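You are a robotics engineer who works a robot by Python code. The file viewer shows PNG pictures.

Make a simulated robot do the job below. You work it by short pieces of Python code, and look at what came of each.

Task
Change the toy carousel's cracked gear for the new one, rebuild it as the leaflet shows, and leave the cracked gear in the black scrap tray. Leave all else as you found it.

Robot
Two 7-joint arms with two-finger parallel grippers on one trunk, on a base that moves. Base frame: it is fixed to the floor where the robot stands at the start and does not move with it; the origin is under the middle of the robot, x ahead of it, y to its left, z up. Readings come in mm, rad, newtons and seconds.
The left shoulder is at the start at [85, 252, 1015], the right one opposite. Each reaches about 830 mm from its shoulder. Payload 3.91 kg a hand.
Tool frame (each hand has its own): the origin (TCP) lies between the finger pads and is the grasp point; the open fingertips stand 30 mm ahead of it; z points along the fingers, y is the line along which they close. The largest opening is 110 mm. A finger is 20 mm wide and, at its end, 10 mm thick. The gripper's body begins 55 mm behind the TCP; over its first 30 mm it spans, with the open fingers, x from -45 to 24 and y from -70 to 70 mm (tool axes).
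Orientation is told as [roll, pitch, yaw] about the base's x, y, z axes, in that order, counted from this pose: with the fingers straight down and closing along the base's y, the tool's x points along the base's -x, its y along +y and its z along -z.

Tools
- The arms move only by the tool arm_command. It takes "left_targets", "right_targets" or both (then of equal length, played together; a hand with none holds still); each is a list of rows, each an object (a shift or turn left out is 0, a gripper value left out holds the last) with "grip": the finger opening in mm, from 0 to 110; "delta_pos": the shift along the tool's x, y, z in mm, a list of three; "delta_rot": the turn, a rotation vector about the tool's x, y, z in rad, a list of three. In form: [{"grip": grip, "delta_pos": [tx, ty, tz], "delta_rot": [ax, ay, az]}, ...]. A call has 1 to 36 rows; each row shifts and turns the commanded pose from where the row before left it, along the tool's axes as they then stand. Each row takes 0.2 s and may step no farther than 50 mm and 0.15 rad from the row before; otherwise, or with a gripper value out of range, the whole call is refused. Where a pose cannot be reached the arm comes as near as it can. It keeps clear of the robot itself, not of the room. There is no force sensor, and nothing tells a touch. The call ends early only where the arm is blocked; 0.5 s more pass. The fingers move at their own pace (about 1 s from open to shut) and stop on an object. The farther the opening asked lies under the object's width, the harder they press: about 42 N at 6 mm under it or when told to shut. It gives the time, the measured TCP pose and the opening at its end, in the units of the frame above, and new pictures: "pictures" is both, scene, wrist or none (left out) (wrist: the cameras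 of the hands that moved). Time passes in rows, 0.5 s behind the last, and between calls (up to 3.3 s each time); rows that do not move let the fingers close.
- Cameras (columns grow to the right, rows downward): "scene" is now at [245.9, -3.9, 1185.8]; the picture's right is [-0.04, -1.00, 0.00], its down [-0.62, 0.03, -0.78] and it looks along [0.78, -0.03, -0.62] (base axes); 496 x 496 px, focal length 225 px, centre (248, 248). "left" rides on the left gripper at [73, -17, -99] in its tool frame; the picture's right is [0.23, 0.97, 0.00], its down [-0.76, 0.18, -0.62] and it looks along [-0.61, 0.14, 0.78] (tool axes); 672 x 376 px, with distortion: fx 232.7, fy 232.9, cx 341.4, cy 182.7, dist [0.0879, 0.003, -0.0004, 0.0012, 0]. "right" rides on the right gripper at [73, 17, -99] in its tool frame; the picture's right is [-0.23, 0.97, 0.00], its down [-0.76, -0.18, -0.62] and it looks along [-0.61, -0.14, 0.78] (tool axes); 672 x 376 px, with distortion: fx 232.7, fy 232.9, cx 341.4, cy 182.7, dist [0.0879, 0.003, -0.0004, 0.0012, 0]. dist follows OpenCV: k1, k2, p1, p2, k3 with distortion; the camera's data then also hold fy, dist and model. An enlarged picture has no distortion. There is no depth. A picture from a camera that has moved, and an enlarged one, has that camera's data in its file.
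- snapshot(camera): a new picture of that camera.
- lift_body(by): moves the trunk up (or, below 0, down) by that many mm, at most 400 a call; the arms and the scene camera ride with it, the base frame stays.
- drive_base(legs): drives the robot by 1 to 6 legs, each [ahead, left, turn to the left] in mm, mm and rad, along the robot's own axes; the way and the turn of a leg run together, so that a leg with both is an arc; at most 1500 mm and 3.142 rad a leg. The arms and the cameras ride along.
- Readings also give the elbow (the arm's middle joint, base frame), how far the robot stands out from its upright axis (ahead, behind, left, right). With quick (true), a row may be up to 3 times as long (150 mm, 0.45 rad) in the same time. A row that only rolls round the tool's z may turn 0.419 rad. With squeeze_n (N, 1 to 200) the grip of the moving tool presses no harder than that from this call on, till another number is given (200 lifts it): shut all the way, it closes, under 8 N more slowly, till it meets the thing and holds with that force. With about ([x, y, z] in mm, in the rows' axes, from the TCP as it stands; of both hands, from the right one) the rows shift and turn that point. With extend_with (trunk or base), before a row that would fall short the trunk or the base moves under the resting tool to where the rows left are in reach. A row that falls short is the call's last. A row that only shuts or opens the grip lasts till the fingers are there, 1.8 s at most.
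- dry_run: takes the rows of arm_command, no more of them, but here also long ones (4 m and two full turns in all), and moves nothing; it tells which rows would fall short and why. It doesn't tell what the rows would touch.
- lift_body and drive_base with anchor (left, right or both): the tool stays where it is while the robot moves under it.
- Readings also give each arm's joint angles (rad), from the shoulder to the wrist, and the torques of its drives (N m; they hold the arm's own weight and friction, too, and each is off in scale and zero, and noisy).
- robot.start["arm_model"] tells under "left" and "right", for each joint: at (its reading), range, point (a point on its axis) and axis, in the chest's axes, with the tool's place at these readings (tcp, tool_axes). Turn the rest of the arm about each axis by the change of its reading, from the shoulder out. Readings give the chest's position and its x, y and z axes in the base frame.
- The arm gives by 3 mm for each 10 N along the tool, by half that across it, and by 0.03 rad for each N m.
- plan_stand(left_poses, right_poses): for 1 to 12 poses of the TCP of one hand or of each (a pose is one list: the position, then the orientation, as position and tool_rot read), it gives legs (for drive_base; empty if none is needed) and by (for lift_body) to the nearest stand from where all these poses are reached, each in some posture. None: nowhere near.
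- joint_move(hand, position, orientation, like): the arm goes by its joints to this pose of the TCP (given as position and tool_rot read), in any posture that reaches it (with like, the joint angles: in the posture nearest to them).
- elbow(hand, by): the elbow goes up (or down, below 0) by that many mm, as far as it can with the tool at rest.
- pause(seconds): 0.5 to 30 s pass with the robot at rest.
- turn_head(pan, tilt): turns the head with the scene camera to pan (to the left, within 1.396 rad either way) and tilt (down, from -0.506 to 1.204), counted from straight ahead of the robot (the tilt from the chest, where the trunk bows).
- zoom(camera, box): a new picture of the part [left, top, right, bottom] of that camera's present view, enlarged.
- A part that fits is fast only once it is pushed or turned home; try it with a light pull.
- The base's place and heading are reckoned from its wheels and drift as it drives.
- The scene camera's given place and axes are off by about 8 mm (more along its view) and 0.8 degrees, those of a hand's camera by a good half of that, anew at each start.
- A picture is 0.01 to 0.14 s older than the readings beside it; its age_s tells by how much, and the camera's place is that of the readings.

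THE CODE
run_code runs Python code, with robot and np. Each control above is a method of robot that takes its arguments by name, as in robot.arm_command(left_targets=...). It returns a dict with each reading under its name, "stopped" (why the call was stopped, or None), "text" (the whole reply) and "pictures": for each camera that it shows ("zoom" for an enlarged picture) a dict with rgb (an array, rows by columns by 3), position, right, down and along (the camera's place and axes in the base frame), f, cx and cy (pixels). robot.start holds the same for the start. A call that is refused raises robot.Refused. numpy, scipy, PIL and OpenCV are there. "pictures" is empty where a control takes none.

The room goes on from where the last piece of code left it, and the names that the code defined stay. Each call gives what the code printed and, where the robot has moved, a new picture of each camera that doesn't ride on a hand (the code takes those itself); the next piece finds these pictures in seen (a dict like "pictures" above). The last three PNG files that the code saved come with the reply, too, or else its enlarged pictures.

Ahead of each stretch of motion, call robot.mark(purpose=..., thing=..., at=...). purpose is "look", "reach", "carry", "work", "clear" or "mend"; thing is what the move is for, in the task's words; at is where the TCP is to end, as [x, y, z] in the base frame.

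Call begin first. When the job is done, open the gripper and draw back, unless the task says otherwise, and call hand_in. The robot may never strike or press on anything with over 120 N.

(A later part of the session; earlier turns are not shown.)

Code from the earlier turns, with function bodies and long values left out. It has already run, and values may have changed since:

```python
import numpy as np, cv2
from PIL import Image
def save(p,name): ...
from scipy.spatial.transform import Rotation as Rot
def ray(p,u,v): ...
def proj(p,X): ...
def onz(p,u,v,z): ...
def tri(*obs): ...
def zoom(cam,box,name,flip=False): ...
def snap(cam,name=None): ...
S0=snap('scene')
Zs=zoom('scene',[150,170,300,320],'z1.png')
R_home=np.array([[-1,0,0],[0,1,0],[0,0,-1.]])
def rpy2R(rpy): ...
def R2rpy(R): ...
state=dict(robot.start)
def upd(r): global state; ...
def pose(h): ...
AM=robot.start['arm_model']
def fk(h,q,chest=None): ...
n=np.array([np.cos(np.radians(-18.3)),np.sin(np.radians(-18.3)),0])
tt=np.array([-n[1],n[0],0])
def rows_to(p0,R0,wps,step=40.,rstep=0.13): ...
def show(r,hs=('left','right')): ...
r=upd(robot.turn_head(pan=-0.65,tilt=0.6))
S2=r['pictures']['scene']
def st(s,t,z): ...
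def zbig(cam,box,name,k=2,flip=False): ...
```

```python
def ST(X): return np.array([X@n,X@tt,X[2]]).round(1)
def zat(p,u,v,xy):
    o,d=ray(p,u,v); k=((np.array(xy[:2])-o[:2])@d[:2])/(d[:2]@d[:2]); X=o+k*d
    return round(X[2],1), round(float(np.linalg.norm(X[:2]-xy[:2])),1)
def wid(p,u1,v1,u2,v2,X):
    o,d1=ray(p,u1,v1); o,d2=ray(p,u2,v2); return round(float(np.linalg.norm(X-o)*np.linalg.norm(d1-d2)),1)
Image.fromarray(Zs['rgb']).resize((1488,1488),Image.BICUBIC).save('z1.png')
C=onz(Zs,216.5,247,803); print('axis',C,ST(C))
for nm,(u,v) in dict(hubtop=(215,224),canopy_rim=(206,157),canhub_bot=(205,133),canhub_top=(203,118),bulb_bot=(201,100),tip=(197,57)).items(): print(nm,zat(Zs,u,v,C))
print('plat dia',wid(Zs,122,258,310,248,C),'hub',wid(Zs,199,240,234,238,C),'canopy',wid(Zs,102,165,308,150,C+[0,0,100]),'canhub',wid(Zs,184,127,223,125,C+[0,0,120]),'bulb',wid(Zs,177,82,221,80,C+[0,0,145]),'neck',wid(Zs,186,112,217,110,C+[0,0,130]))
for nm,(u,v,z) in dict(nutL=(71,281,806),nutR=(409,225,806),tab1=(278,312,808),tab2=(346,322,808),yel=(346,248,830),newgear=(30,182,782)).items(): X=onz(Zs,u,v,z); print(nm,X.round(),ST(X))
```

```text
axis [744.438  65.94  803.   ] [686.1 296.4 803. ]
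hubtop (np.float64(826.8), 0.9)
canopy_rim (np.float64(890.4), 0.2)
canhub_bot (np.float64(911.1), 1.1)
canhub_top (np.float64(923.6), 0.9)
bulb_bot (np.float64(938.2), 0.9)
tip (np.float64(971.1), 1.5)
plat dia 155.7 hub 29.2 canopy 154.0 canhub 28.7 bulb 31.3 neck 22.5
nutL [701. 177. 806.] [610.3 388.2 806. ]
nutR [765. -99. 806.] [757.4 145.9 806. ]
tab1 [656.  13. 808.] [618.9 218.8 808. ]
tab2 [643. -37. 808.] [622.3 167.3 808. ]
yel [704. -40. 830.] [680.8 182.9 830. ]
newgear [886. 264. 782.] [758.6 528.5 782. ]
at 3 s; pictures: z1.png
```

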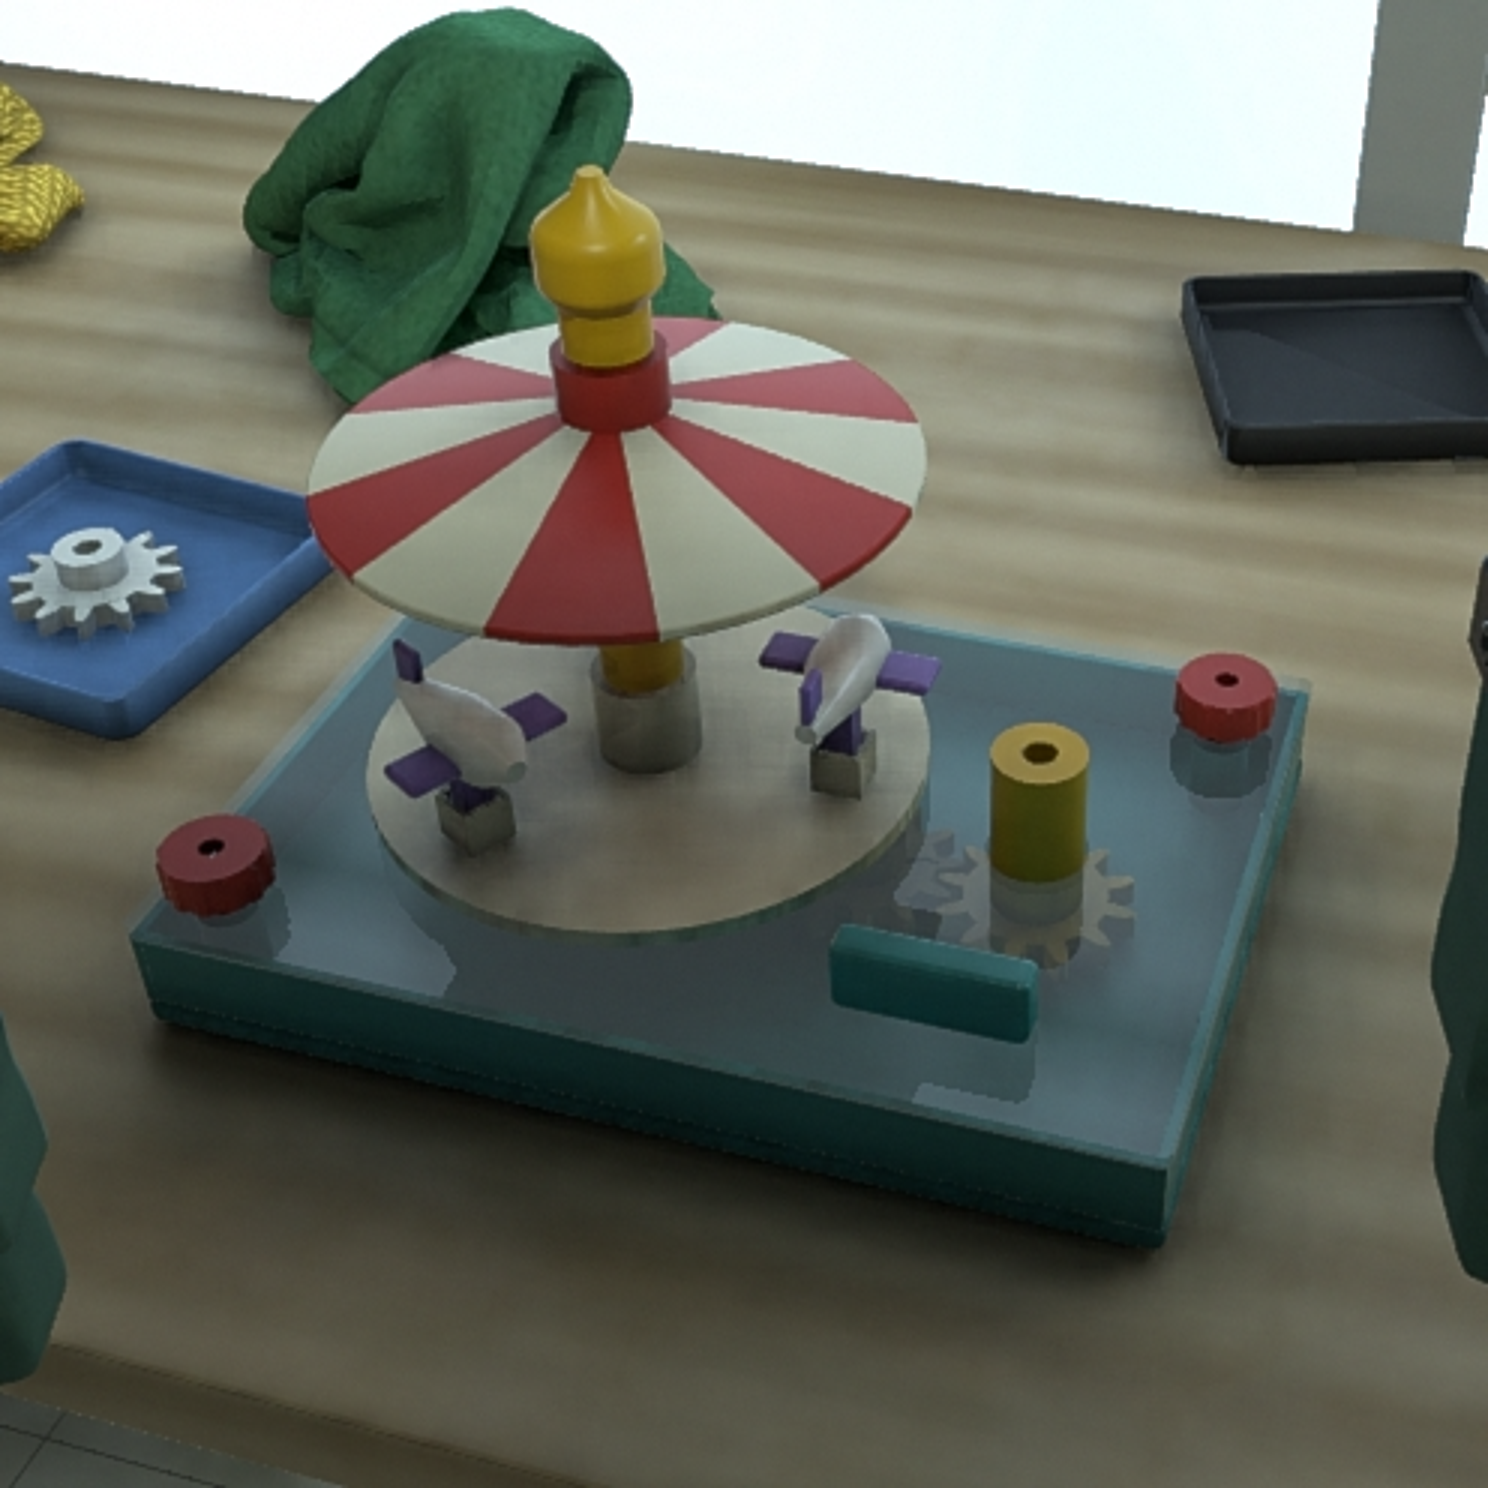

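```python
R1=snap('right'); L1=snap('left')
a=zbig('right',[540,130,672,330],'z1.png',k=1.5)
for nm,(u,v) in dict(red1=(610,215),red2=(612,245),red3=(640,260),red4=(671,255),panel=(567,92)).items(): print(nm,ST(onz(R1,u,v,762)))
for nm,(u,v) in dict(edge1=(5,12),edge2=(215,112),edge3=(400,195),edge4=(565,290)).items(): print(nm,ST(onz(L1,u,v,762)))
print('panel foot',ST(onz(S0,82,339,0)))
a=zbig('left',[400,130,672,376],'z2.png',k=1.5)
a=zbig('right',[0,130,240,376],'z3.png',k=1.5,flip=True)
```

```text
red1 [646.5 671.9 762. ]
red2 [731.8 741.  762. ]
red3 [773.  827.7 762. ]
red4 [747.  863.8 762. ]
panel [426.9 442.2 762. ]
edge1 [484.4  52.  762. ]
edge2 [479.9 210.  762. ]
edge3 [466.1 480.3 762. ]
edge4 [493.2 928.8 762. ]
panel foot [ 622.5 1152.7    0. ]
at 3 s; pictures: z1.png, z2.png, z3.png
```

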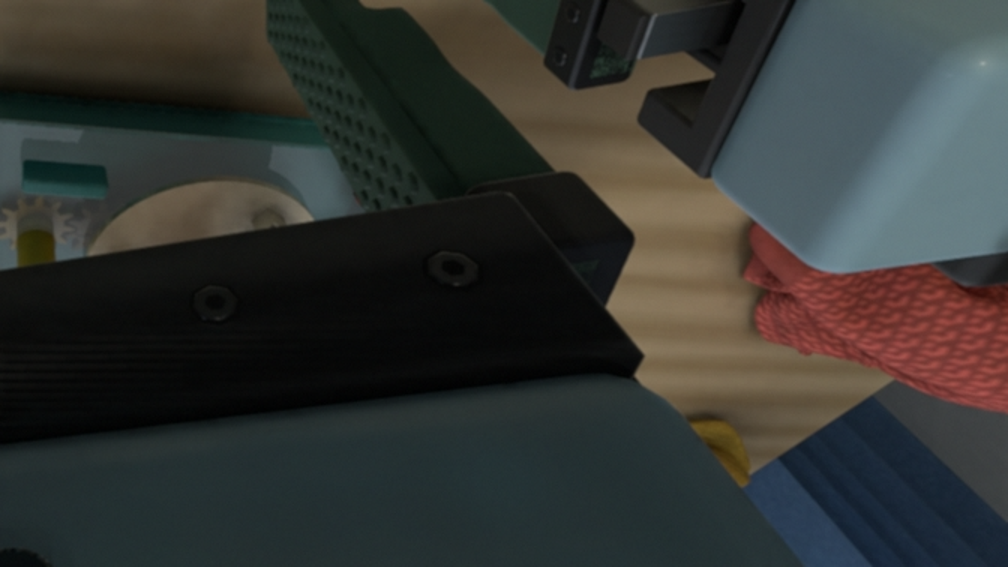

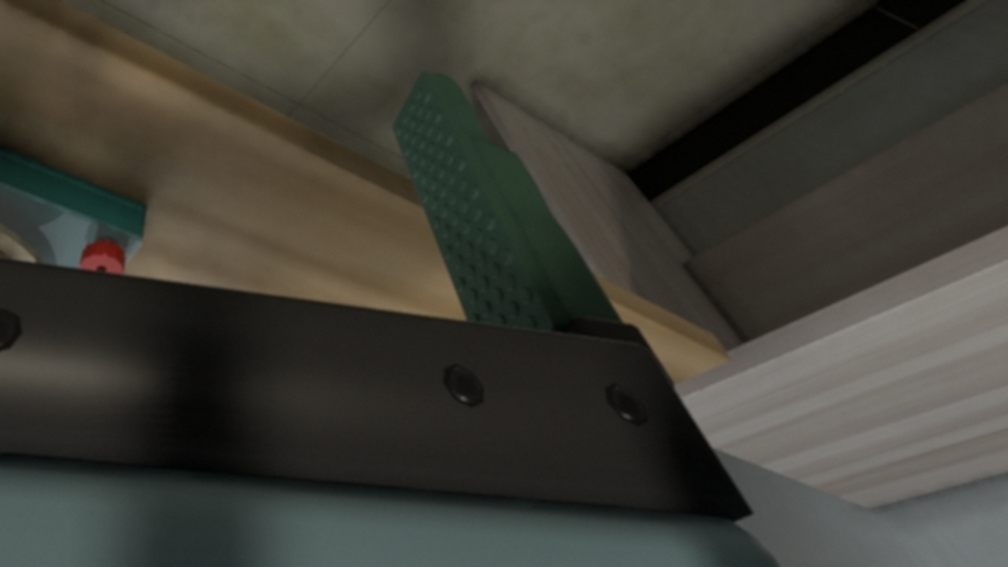

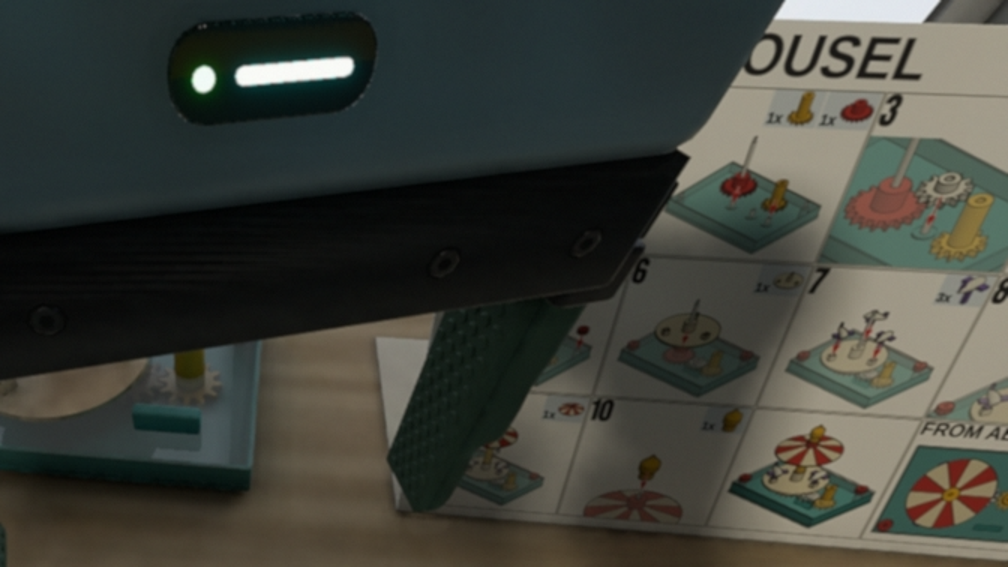

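```python
from scipy.optimize import least_squares
TH=np.radians(-18.3)
def Rz(a): return Rot.from_euler('z',a).as_matrix()
def Rtool(camdir,tilt=0.,th=None):
    """camdir: deg in desk frame (0=+s,90=+t) where the hand camera points from the TCP; tilt: body leans toward camera side"""
    if th is None: th=TH
    return Rz(th+np.radians(camdir-180))@R_home@Rot.from_euler('y',-np.radians(tilt)).as_matrix()
print(Rtool(180,30,0))
def ik(h,p,R,q0,chest=None,w=0.02,qref=None):
    rng=np.array(AM[h]['range']); mid=rng.mean(1); half=(rng[:,1]-rng[:,0])/2
    def f(q):
        P,Rq,pts,_=fk(h,q,chest)
        return np.r_[(P-p)/5,Rot.from_matrix(Rq@R.T).as_rotvec()*60,((q-mid)/half)**4*1.0 if qref is None else (q-qref)*w]
    s=least_squares(f,np.clip(q0,rng[:,0]+1e-3,rng[:,1]-1e-3),bounds=(rng[:,0],rng[:,1]))
    P,Rq,pts,_=fk(h,s.x,chest)
    return s.x,np.linalg.norm(P-p),np.linalg.norm(Rot.from_matrix(Rq@R.T).as_rotvec()),np.min(np.minimum(s.x-rng[:,0],rng[:,1]-s.x)),pts[3]
key={'left':[('finial',686,296,975,200,0),('finial up',686,296,1010,200,0),('park small',530,660,800,200,0),('plat',686,310,829,90,45),('plat up',686,310,975,90,45),('plat park',590,524,790,100,45),('nutL',610,388,822,230,0),('tab',620,205,825,270,0),('tab up',620,205,985,270,0),('hold',480,680,985,270,0)],
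 'right':[('canopy',686,296,942,20,0),('canopy up',686,296,990,20,0),('can park',868,290,815,20,0),('nutR',757,146,822,330,0),('nut park',700,70,795,330,0),('gear',683,231,812,275,0),('gear up',683,231,985,275,0),('black',1000,140,805,0,-25),('blue',758,528,805,290,0)]}
def evalstand(s0,t0,hd,dz=0,verbose=True):
    c0=np.array([68.,0,1026.+dz]); C0=np.array(robot.start['chest axes']).T
    A=Rz(TH+np.radians(hd)); chest=(st(s0,t0,0)+A@c0,A@C0)
    for h in key:
        for nm,s,t,z,cd,tl in key[h]:
            q0=np.array(robot.start[h+'_joint angles'])
            q0[6]= 2.0 if h=='right' else (0.5 if cd>150 else 2.0)
            q,e,er,m,el=ik(h,st(s,t,z),Rtool(cd,tl),q0,chest)
            print(f'{h[0]} {nm:10s} err {e:5.1f} {er:.3f} marg {m:.2f}',q.round(2),'elb',ST(el).round())
evalstand(160,290,15)
```

```text
[[-0.866  0.     0.5  ]
 [ 0.     1.     0.   ]
 [-0.5    0.    -0.866]]
l finial     err   0.1 0.000 marg 0.18 [ 2.52 -0.23 -1.57  1.    1.89 -1.68  1.33] elb [ 492.  532. 1121.]
l finial up  err   0.2 0.001 marg 0.15 [ 2.58 -0.25 -1.56  0.91  1.94 -1.74  1.29] elb [ 485.  522. 1139.]
l park small err   0.0 0.000 marg 0.41 [ 2.17  1.02 -1.64  2.11  1.53 -1.51  1.18] elb [ 301.  865. 1011.]
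l plat       err   0.0 0.000 marg 0.57 [ 1.85  0.17 -1.26  1.42  1.71 -1.15 -0.73] elb [476. 665. 916.]
l plat up    err   0.0 0.000 marg 0.54 [ 2.1   0.14 -1.16  1.39  1.86 -1.29 -0.6 ] elb [ 493.  660. 1001.]
l plat park  err   0.0 0.000 marg 0.58 [ 1.57  0.84 -1.07  1.93  1.73 -1.13 -0.78] elb [315. 831. 888.]
l nutL       err   0.0 0.000 marg 0.55 [ 2.28  0.18 -1.69  1.71  1.65 -1.46  2.13] elb [ 489.  670. 1044.]
l tab        err   0.2 0.001 marg 0.04 [ 2.24 -0.37 -1.64  1.18  1.66 -1.51  2.85] elb [ 504.  491. 1031.]
l tab up     err   0.2 0.001 marg 0.01 [ 2.61 -0.39 -1.56  1.02  1.99 -1.65  2.74] elb [ 476.  476. 1140.]
l hold       err   0.1 0.000 marg 0.17 [ 2.58  1.11 -1.5   2.12  1.95 -1.83  2.37] elb [ 256.  872. 1084.]
r canopy     err   0.0 0.000 marg 0.38 [ 2.5   0.56 -1.64  1.75 -1.29  1.63  1.1 ] elb [ 620.   -4. 1106.]
r canopy up  err   0.0 0.000 marg 0.31 [ 2.58  0.54 -1.61  1.68 -1.21  1.7   1.07] elb [ 612.    0. 1131.]
r can park   err   0.0 0.000 marg 0.51 [ 2.22  0.31 -1.7   0.89 -1.47  1.5   0.49] elb [ 640.   82. 1023.]
r nutR       err   0.0 0.000 marg 0.49 [ 2.24  0.92 -1.67  1.75 -1.54  1.52  1.61] elb [ 588. -112. 1026.]
r nut park   err   0.0 0.000 marg 0.49 [ 2.11  1.21 -1.59  2.01 -1.62  1.51  1.59] elb [ 526. -184. 1005.]
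r gear       err   0.1 0.000 marg 0.09 [ 2.25  0.77 -1.7   1.95 -1.55  1.48  2.92] elb [ 611.  -68. 1030.]
r gear up    err   0.1 0.000 marg 0.16 [ 2.65  0.73 -1.69  1.82 -1.19  1.67  2.84] elb [ 592.  -61. 1132.]
r black      err   0.0 0.000 marg 0.71 [ 2.11  0.5  -1.55  0.74 -1.83  1.14  0.56] elb [636.  18. 994.]
r blue       err   2.0 0.004 marg 0.02 [ 2.15 -0.38 -1.59  0.31 -1.57  1.54  2.18] elb [ 555.  292. 1005.]
at 3 s; pictures: none, as the robot has not moved
```

```python
def leafdist(X):
    s,t,z=ST(X); a=np.array([576,762.]); b=np.array([729,1030.]); p=np.array([s,z]); k=np.clip((p-a)@(b-a)/((b-a)@(b-a)),0,1)
    return np.hypot(np.linalg.norm(p-a-k*(b-a)),max(0,t-11))
def evalstand(key,s0,t0,hd,dz=0,verbose=True):
    c0=np.array([68.,0,1026.+dz]); C0=np.array(robot.start['chest axes']).T
    A=Rz(TH+np.radians(hd)); chest=(st(s0,t0,0)+A@c0,A@C0); mm=9; ld=1e9; worst=None
    for h in key:
        for nm,s,t,z,cd,tl,j7 in key[h]:
            q0=np.array(robot.start[h+'_joint angles']); q0[6]=j7
            q,e,er,m,el=ik(h,st(s,t,z),Rtool(cd,tl),q0,chest)
            m=min(m,q[3]-0.35)-e/50
            if m<mm: mm=m; worst=h[0]+' '+nm
            ld=min(ld,leafdist(el))
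            if verbose: print(f'{h[0]} {nm:10s} err {e:5.1f} {er:.3f} marg {m:.2f}',q.round(2),'elb',ST(el).round(),'leaf',round(leafdist(el)))
    return round(mm,2),worst,round(ld)
keyN={'left':[('plat park',590,524,790,100,45,-.7),('tab',620,208,825,90,0,0),('tab up',620,208,985,90,0,0),('hold',520,680,985,90,0,-.7)],
 'right':[('gear',683,215,812,280,12,2.5),('gear up',683,215,985,280,12,2.5),('black',1000,140,805,0,-25,.5),('blue',758,523,805,280,12,2.2),('blue up',758,523,900,280,12,2.2)]}
res=[]
for s0 in(170,200,230):
  for t0 in(290,320,350):
    for hd in(0,8,16):
      for dz in(0,120):
        res.append((evalstand(keyN,s0,t0,hd,dz,False),s0,t0,hd,dz))
res.sort(key=lambda x:-x[0][0])
for x in res[:14]: print(x)
```

```text
((np.float64(0.12), 'l hold', 57), 200, 320, 8, 0)
((np.float64(0.12), 'l hold', 93), 200, 320, 8, 120)
((np.float64(0.1), 'l tab up', 91), 170, 320, 8, 0)
((np.float64(0.1), 'l hold', 40), 230, 320, 8, 0)
((np.float64(0.09), 'l hold', 54), 200, 290, 8, 0)
((np.float64(0.08), 'r gear', 19), 230, 290, 16, 0)
((np.float64(0.08), 'r gear up', 54), 230, 290, 16, 120)
((np.float64(0.07), 'l hold', 104), 200, 350, 0, 0)
((np.float64(0.07), 'l hold', 68), 230, 290, 8, 120)
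((np.float64(0.06), 'l tab', 70), 200, 290, 16, 120)
((np.float64(0.06), 'l hold', 35), 230, 290, 8, 0)
((np.float64(0.06), 'l tab up', 46), 230, 350, 8, 0)
((np.float64(0.05), 'l tab up', 37), 200, 290, 16, 0)
((np.float64(0.05), 'l hold', 62), 230, 350, 0, 0)
at 3 s; pictures: none, as the robot has not moved
```

```python
Zl=zbig('left',[400,130,672,376],'z2.png',k=1.5)
for u,v in[(630,172),(870,10)]: print('plinth',ST(onz(Zl,u/1.5,v/1.5,0)))
for tq in(950,1000,1050,1100):
    out=[]
    for u,v in[(690,380),(1008,225),(690,395),(1008,243)]:
        o,d=ray(Zl,u/1.5,v/1.5); out.append(ST(o+d*(tq-o@tt)/(d@tt)))
    print(tq,out)
keyN={'left':[('plat park',590,524,790,100,45,-.7),('plat',686,310,829,90,45,-.7),('finial',686,296,975,200,0,1.3),('finial up',686,296,1010,200,0,1.3),('tab',620,216,823,90,22,0),('tab up',620,216,985,90,22,0),('hold',560,680,985,90,22,-.7)],
 'right':[('gear',683,215,812,280,12,2.5),('gear up',683,215,985,280,12,2.5),('black',1000,140,805,0,-25,.5),('blue',758,523,805,280,12,2.2),('blue up',758,523,900,280,12,2.2)]}
res=[]
for s0 in(160,190,220):
  for t0 in(340,370,400):
    for hd in(-6,2,10):
      for dz in(100,):
        res.append((evalstand(keyN,s0,t0,hd,dz,False),s0,t0,hd,dz))
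res.sort(key=lambda x:-x[0][0])
for x in res[:14]: print(x)
```

```text
plinth [ 597.9 1663.5    0. ]
plinth [  71.5 1668.9    0. ]
950 [array([525.9, 950. , 757.1]), array([273.9, 950. , 748.3]), array([533.6, 950. , 768.5]), array([283.1, 950. , 758.9])]
1000 [array([ 542. , 1000. ,  736.6]), array([ 271.3, 1000. ,  727.1]), array([ 550.4, 1000. ,  748.9]), array([ 281.2, 1000. ,  738.6])]
1050 [array([ 558.2, 1050. ,  716.1]), array([ 268.7, 1050. ,  706. ]), array([ 567.1, 1050. ,  729.3]), array([ 279.3, 1050. ,  718.2])]
1100 [array([ 574.4, 1100. ,  695.6]), array([ 266.1, 1100. ,  684.8]), array([ 583.8, 1100. ,  709.6]), array([ 277.4, 1100. ,  697.8])]
((np.float64(0.26), 'r gear up', 73), 220, 340, 10, 100)
((np.float64(0.24), 'l finial up', 92), 190, 340, 10, 100)
((np.float64(0.18), 'l finial up', 78), 220, 370, 10, 100)
((np.float64(0.14), 'l finial up', 100), 190, 370, 10, 100)
((np.float64(0.14), 'l hold', 99), 220, 370, 2, 100)
((np.float64(0.13), 'r blue', 92), 220, 340, 2, 100)
((np.float64(0.1), 'l hold', 108), 220, 400, 2, 100)
((np.float64(0.08), 'l finial up', 85), 220, 400, 10, 100)
((np.float64(0.03), 'l finial up', 110), 190, 400, 10, 100)
((np.float64(-0.2), 'r black', 161), 160, 370, 10, 100)
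((np.float64(-0.21), 'r black', 173), 160, 400, 10, 100)
((np.float64(-0.22), 'r black', 152), 160, 340, 10, 100)
((np.float64(-0.27), 'r black', 171), 190, 400, 2, 100)
((np.float64(-0.28), 'r black', 160), 190, 370, 2, 100)
at 3 s; pictures: z2.png
```

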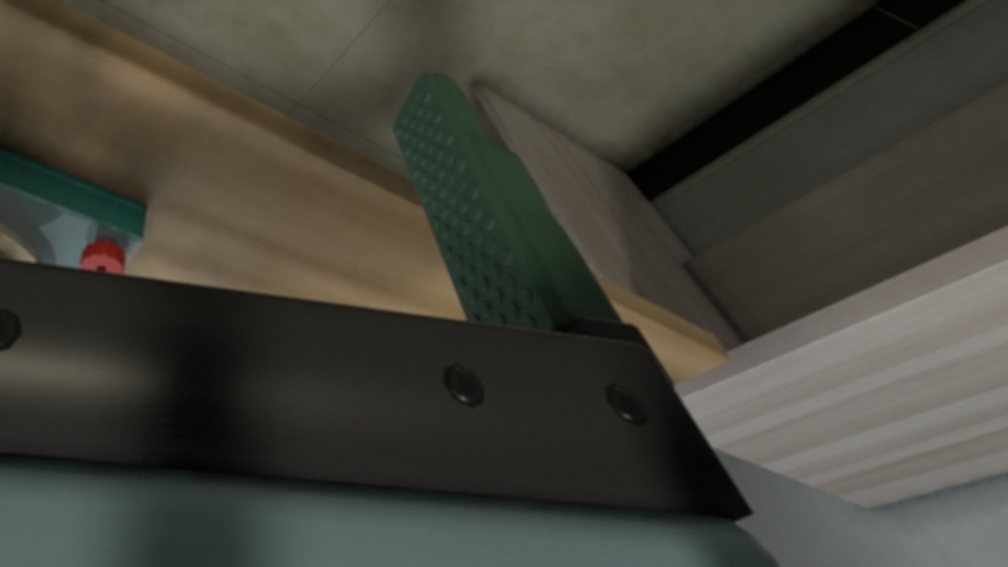

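```python
robot.mark(purpose='reach',thing='toy carousel',at=[455,183,1032])
r=upd(robot.lift_body(by=100)); print(r['text'])
r=upd(robot.turn_head(pan=-0.2,tilt=1.02)); S3=r['pictures']['scene']; print({k:v for k,v in S3.items() if k!='rgb'})
```

```text
time: 4.5
left_position: [454.4, 184.1, 1031.1]
left_tool_rot: [0.0, 0.002, 0.001]
left_grip_width: 110.0
left_joint angles: [1.951, 0.675, -1.054, 1.958, 1.646, -2.014, 1.274]
left_joint torques: [12.41, -0.57, 7.28, -0.85, -0.02, 0.05, 0.01]
left_elbow: [345.9, 440.9, 1086.7]
right_position: [432.2, -5.8, 1109.7]
right_tool_rot: [0.002, 0.0, 0.001]
right_grip_width: 110.1
right_joint angles: [2.239, 0.187, -1.173, 1.66, -1.361, 1.974, -1.593]
right_joint torques: [15.76, 1.2, 6.06, -0.58, 0.02, 0.09, 0.33]
right_elbow: [395.6, -286.6, 1173.5]
trunk travel left (down, up): [-375.0, 139.0]
robot x, y, heading: [1.6, 0.8, -0.002]
stands out: [501.0, 300.0, 515.0, 353.0]
chest position: [52.7, 1.2, 1118.7]
chest axes: [[0.8733, 0.0, -0.4871], [0.0, 1.0, 0.0], [0.4871, 0.0, 0.8733]]
head pan, tilt: [-0.648, 0.6]
{'position': array([ 197.3,  -14.7, 1255.8]), 'right': array([-0.198, -0.98 ,  0.   ]), 'down': array([-0.835,  0.169, -0.524]), 'along': array([ 0.514, -0.104, -0.851]), 'f': 224.9, 'cx': 248.0, 'cy': 248.0, 'age_s': 0.028}
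at 6 s; pictures: scene
```

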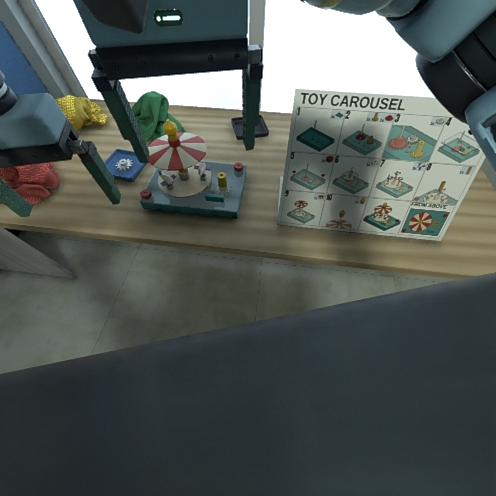

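```python
a=zbig('scene',[415,112,496,193],'z1.png')
Za=zbig('scene',[0,70,190,260],'z2.png')
a=zbig('scene',[290,115,350,175],'z3.png')
def evalstand(key,s0,t0,hd,dz=0,verbose=True):
    c0=np.array(state['chest position']); C0=np.array(state['chest axes']).T
    A=Rz(TH+np.radians(hd)); chest=(st(s0,t0,0)+A@c0,A@C0); mm=9; ld=1e9; worst=None
    for h in key:
        for nm,s,t,z,cd,tl,j7 in key[h]:
            q0=np.array(robot.start[h+'_joint angles']); q0[6]=j7
            q,e,er,m,el=ik(h,st(s,t,z),Rtool(cd,tl),q0,chest)
            m=min(m,q[3]-0.35)-e/50
            if m<mm: mm=m; worst=h[0]+' '+nm
            ld=min(ld,leafdist(el))
            if verbose: print(f'{h[0]} {nm:10s} err {e:5.1f} {er:.3f} marg {m:.2f}',q.round(2),'elb',ST(el).round(),'leaf',round(leafdist(el)))
    return round(mm,2),worst,round(ld)
print(evalstand(keyN,210,352,10))
```

```text
l plat park  err   0.0 0.000 marg 0.46 [ 1.17  0.87 -1.07  2.06  1.43 -0.95 -0.68] elb [347. 873. 931.] leaf 907
l plat       err   0.0 0.000 marg 0.60 [ 1.55  0.2  -1.32  1.53  1.47 -0.99 -0.61] elb [515. 701. 948.] leaf 705
l finial     err   0.1 0.000 marg 0.21 [ 2.27 -0.19 -1.64  1.25  1.78 -1.54  1.6 ] elb [ 562.  579. 1169.] leaf 608
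l finial up  err   0.1 0.000 marg 0.21 [ 2.34 -0.19 -1.62  1.22  1.85 -1.57  1.58] elb [ 556.  576. 1192.] leaf 613
l tab        err   0.1 0.000 marg 0.25 [ 1.75 -0.15 -1.57  1.46  1.29 -1.21 -0.14] elb [ 551.  588. 1004.] leaf 594
l tab up     err   0.1 0.000 marg 0.25 [ 2.16 -0.15 -1.5   1.51  1.68 -1.25 -0.08] elb [ 567.  590. 1139.] leaf 611
l hold       err   0.0 0.000 marg 0.36 [ 2.06  1.23 -1.37  2.15  1.94 -1.46 -0.81] elb [ 319.  937. 1112.] leaf 1008
r gear       err   0.1 0.000 marg 0.40 [ 1.63  0.97 -1.38  2.03 -1.77  1.34  2.6 ] elb [ 559. -102. 1022.] leaf 144
r gear up    err   0.1 0.000 marg 0.35 [ 2.29  0.99 -1.62  2.08 -1.31  1.44  2.65] elb [ 567. -106. 1150.] leaf 201
r black      err   0.0 0.000 marg 0.46 [ 1.86  0.52 -1.58  0.81 -1.86  0.98  0.56] elb [ 639.   31. 1044.] leaf 88
r blue       err   0.0 0.000 marg 0.39 [ 1.84 -0.01 -1.56  1.03 -1.67  1.28  2.6 ] elb [ 635.  207. 1031.] leaf 213
r blue up    err   0.0 0.000 marg 0.35 [ 2.1   0.01 -1.69  1.11 -1.4   1.29  2.65] elb [ 646.  200. 1113.] leaf 223
(np.float64(0.21), 'l finial up', 88)
at 6 s; pictures: z1.png, z2.png, z3.png
```

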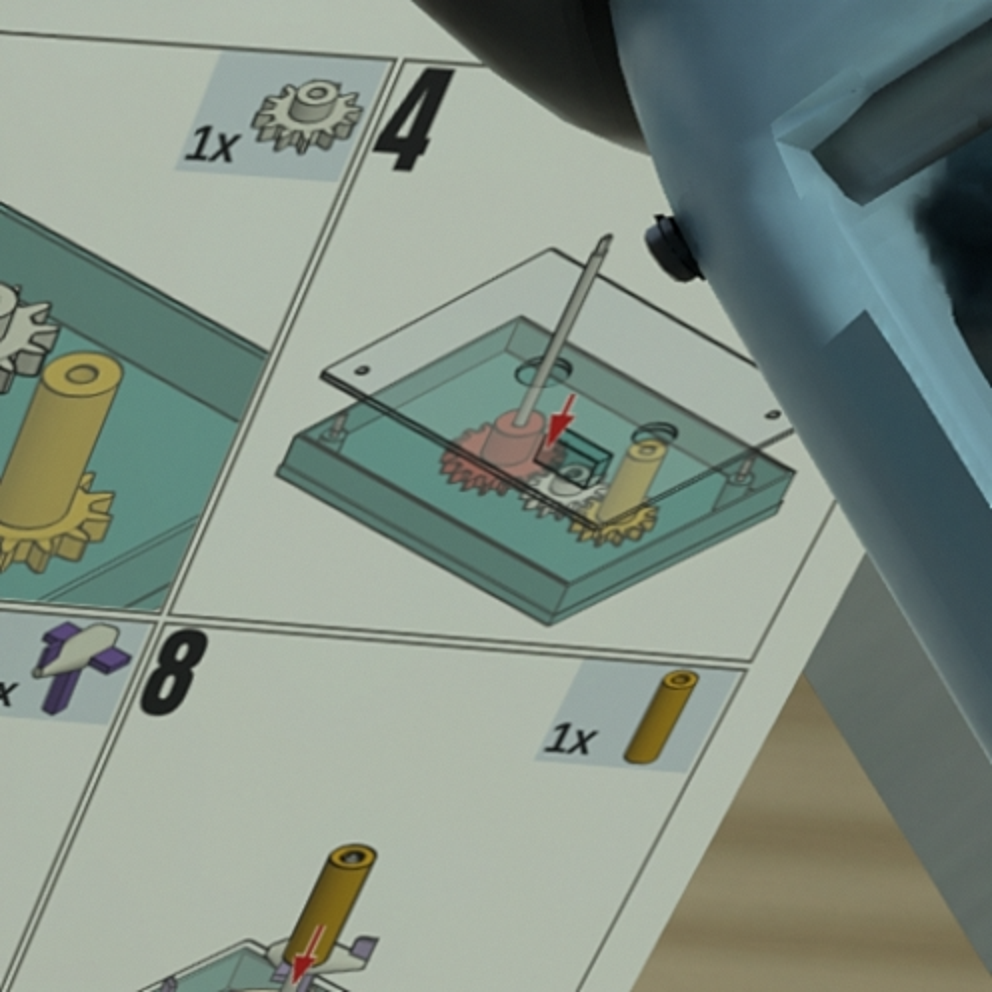

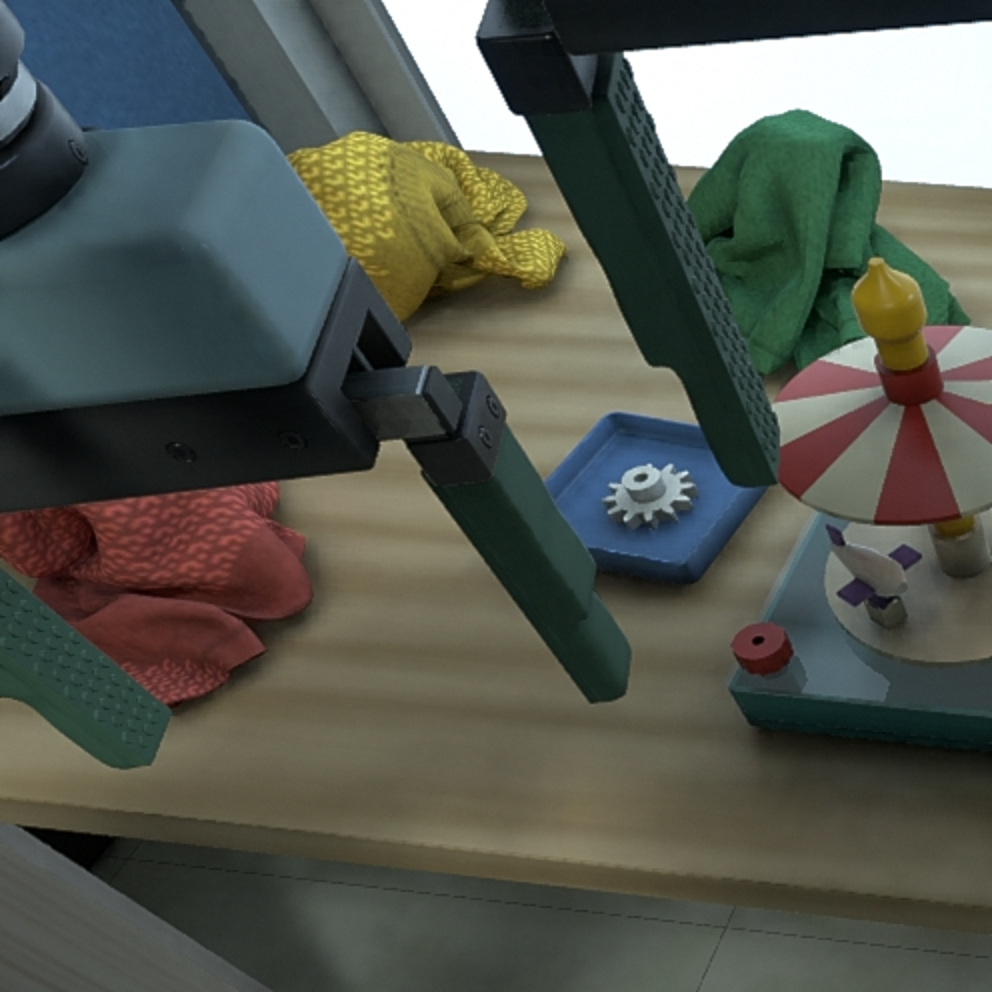

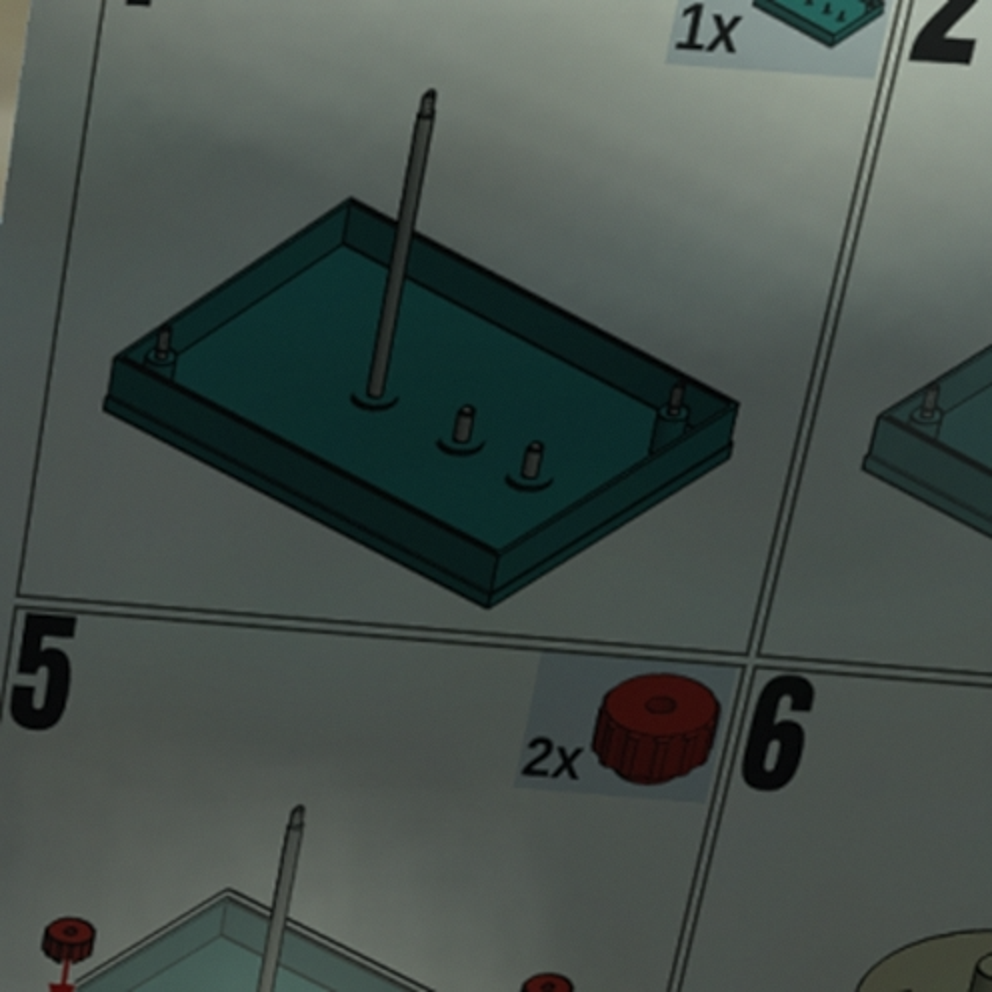

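```python
for nm,(u,v) in dict(red1=(312,597),red2=(266,652),red3=(170,707),red4=(280,490),green1=(765,375),green2=(968,322),blueFR=(690,585),blueBL=(612,415),edge1=(20,800),edge2=(980,900),baseFL=(750,727)).items(): print(nm,ST(onz(Za,u/2,v/2,762)))
goal=st(210,352,0)[:2]; dth=TH+np.radians(10)+0.002
d=goal-np.array([1.6,0.8]); leg=(Rz(-dth/2+0.002)[:2,:2]@d)
print(goal,leg,dth)
robot.mark(purpose='reach',thing='toy carousel',at=[737,200,1110])
r=upd(robot.drive_base(legs=[[float(leg[0]),float(leg[1]),float(dth)]])); print(r['text'])
```

```text
red1 [655.7 696.1 762. ]
red2 [609.9 697.4 762. ]
red3 [563.9 726.4 762. ]
red4 [745.1 770.8 762. ]
green1 [900.3 505.  762. ]
green2 [979.3 381.4 762. ]
blueFR [692.6 475.6 762. ]
blueBL [844.7 591.9 762. ]
edge1 [493.2 764.8 762. ]
edge2 [492.3 243.2 762. ]
baseFL [588.4 399.  762. ]
[309.905 268.259] [287.852 289.357] -0.14286232791552936
time: 9.3
left_position: [784.7, 392.7, 1031.1]
left_tool_rot: [-0.001, 0.001, -0.138]
left_grip_width: 110.0
left_joint angles: [1.953, 0.674, -1.052, 1.958, 1.646, -2.014, 1.276]
left_joint torques: [12.26, -0.22, 6.9, -1.01, 0.04, 0.09, 0.02]
left_elbow: [713.1, 661.9, 1089.9]
right_position: [734.8, 207.0, 1109.0]
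right_tool_rot: [0.002, 0.0, -0.137]
right_grip_width: 110.1
right_joint angles: [2.239, 0.187, -1.173, 1.66, -1.36, 1.974, -1.593]
right_joint torques: [15.55, 1.65, 5.82, -0.52, -0.08, 0.02, 0.31]
right_elbow: [661.1, -67.2, 1172.3]
trunk travel left (down, up): [-373.0, 142.0]
robot x, y, heading: [306.5, 274.3, -0.134]
stands out: [501.0, 300.0, 515.0, 352.0]
chest position: [361.3, 266.2, 1117.7]
chest axes: [[0.8649, -0.1201, -0.4874], [0.1374, 0.9905, -0.0003], [0.4828, -0.0667, 0.8732]]
head pan, tilt: [-0.199, 1.019]
at 9 s; pictures: scene
```

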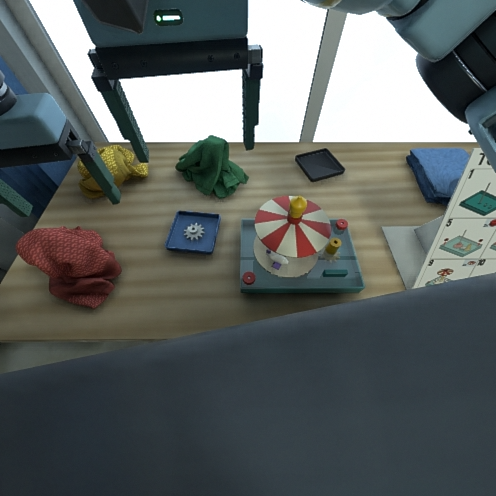

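```python
S4=snap('scene'); L4=snap('left','l.png'); R4=snap('right','r.png')
Zs4=zbig('scene',[232,180,372,320],'z1.png',k=2.5)
st4=dict(state)
for P in(S4,L4,R4): print({k:v for k,v in P.items() if k!='rgb'})
```

```text
{'position': array([ 502.5,  231.7, 1255.7]), 'right': array([-0.331, -0.944,  0.   ]), 'down': array([-0.804,  0.282, -0.524]), 'along': array([ 0.494, -0.174, -0.852]), 'f': 224.9, 'cx': 248.0, 'cy': 248.0, 'age_s': 0.048}
{'position': array([ 709.7,  385.7, 1131.1]), 'right': array([-0.091,  0.996,  0.   ]), 'down': array([0.778, 0.071, 0.624]), 'along': array([ 0.621,  0.057, -0.781]), 'f': 232.7, 'cx': 341.4, 'cy': 182.7, 'fy': 232.9, 'dist': array([ 0.088,  0.003, -0.   ,  0.001,  0.   ]), 'model': 'radial', 'age_s': 0.051}
{'position': array([ 665.1,  232.5, 1209. ]), 'right': array([ 0.358,  0.934, -0.001]), 'down': array([ 0.73 , -0.28 ,  0.624]), 'along': array([ 0.582, -0.224, -0.782]), 'f': 232.7, 'cx': 341.4, 'cy': 182.7, 'fy': 232.9, 'dist': array([ 0.088,  0.003, -0.   ,  0.001,  0.   ]), 'model': 'radial', 'age_s': 0.046}
at 9 s; pictures: l.png, r.png, z1.png
```

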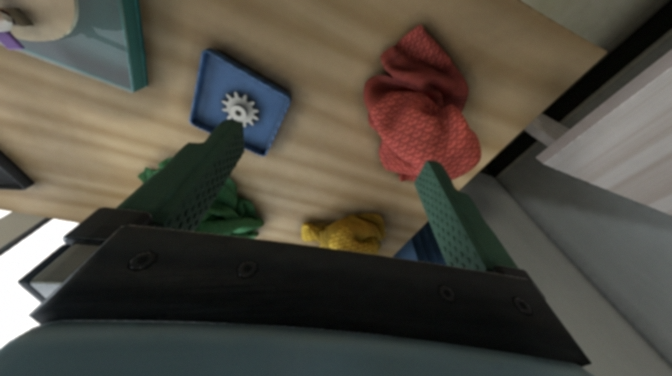

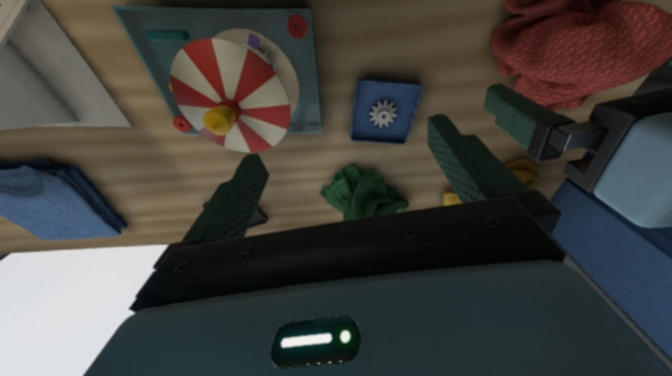

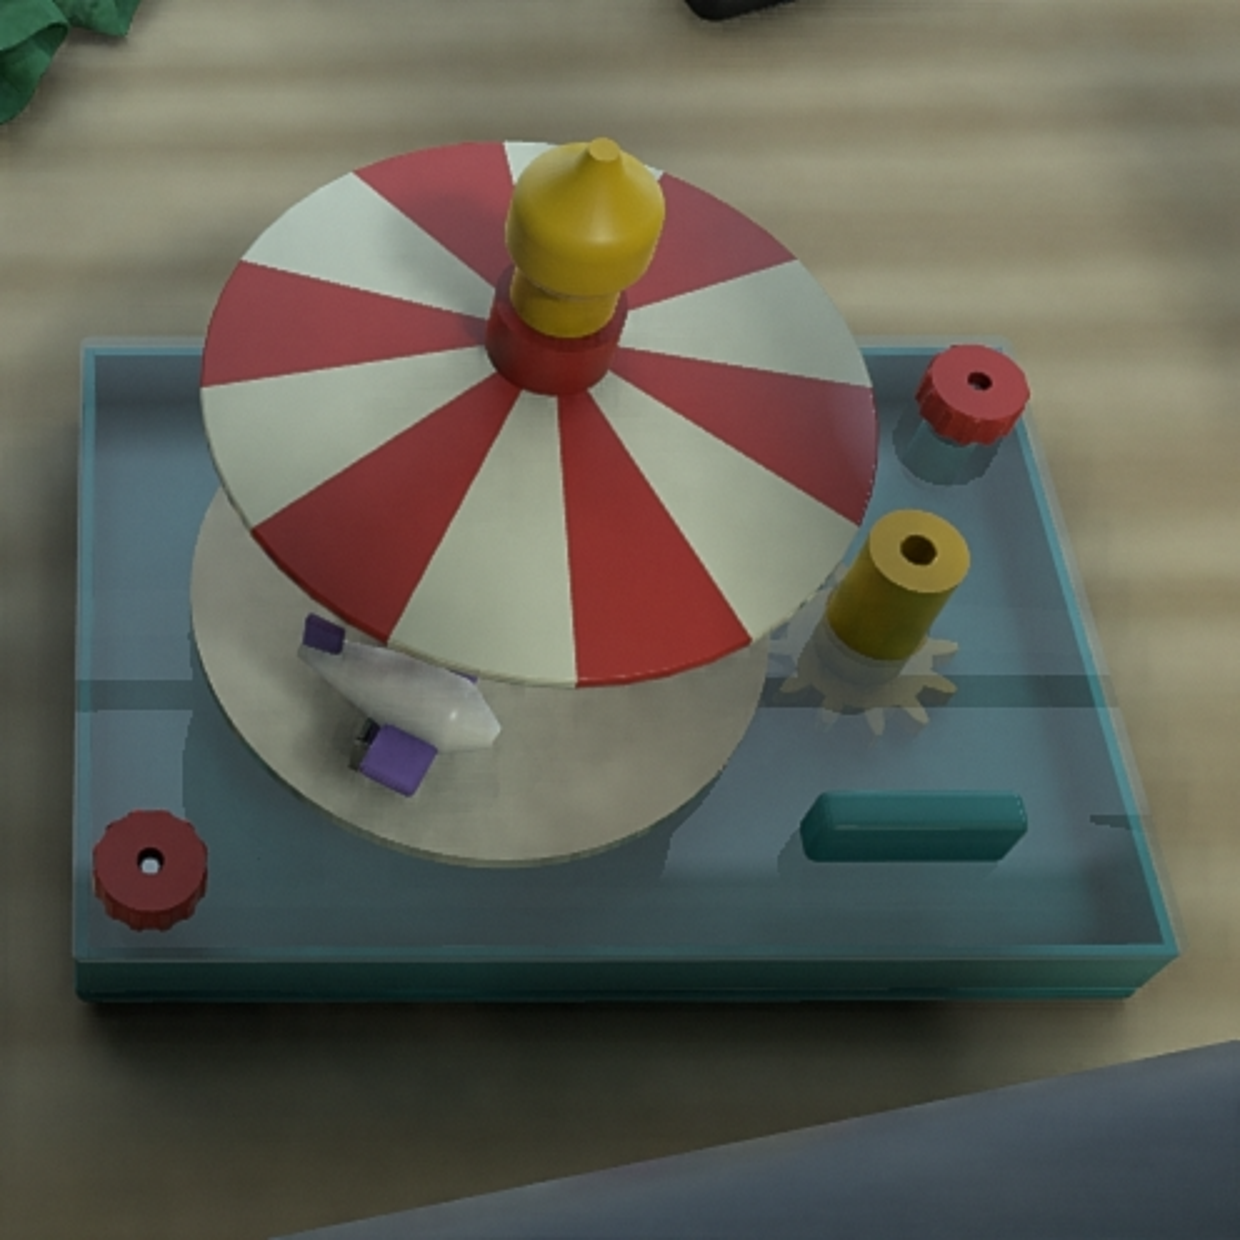

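```python
Zr4=zbig('right',[100,0,340,160],'z1.png',k=2)
Fr1=zbig('right',[190,140,300,240],'z2.png',k=2)
Fr2=zbig('right',[400,105,520,205],'z3.png',k=2)
for P in(Zr4,Fr1,Fr2): print({k:v for k,v in P.items() if k!='rgb'},P['rgb'].shape)
```

```text
{'position': array([ 665.1,  232.5, 1209. ]), 'right': array([ 0.358,  0.934, -0.001]), 'down': array([ 0.73 , -0.28 ,  0.624]), 'along': array([ 0.582, -0.224, -0.782]), 'f': 574.6, 'cx': 613.4, 'cy': 428.9, 'age_s': 0.046} (378, 672, 3)
{'position': array([ 665.1,  232.5, 1209. ]), 'right': array([ 0.358,  0.934, -0.001]), 'down': array([ 0.73 , -0.28 ,  0.624]), 'along': array([ 0.582, -0.224, -0.782]), 'f': 884.7, 'cx': 692.6, 'cy': 161.3, 'age_s': 0.046} (378, 672, 3)
{'position': array([ 665.1,  232.5, 1209. ]), 'right': array([ 0.358,  0.934, -0.001]), 'down': array([ 0.73 , -0.28 ,  0.624]), 'along': array([ 0.582, -0.224, -0.782]), 'f': 891.7, 'cx': -100.1, 'cy': 292.5, 'age_s': 0.046} (378, 672, 3)
at 9 s; pictures: z1.png, z2.png, z3.png
```

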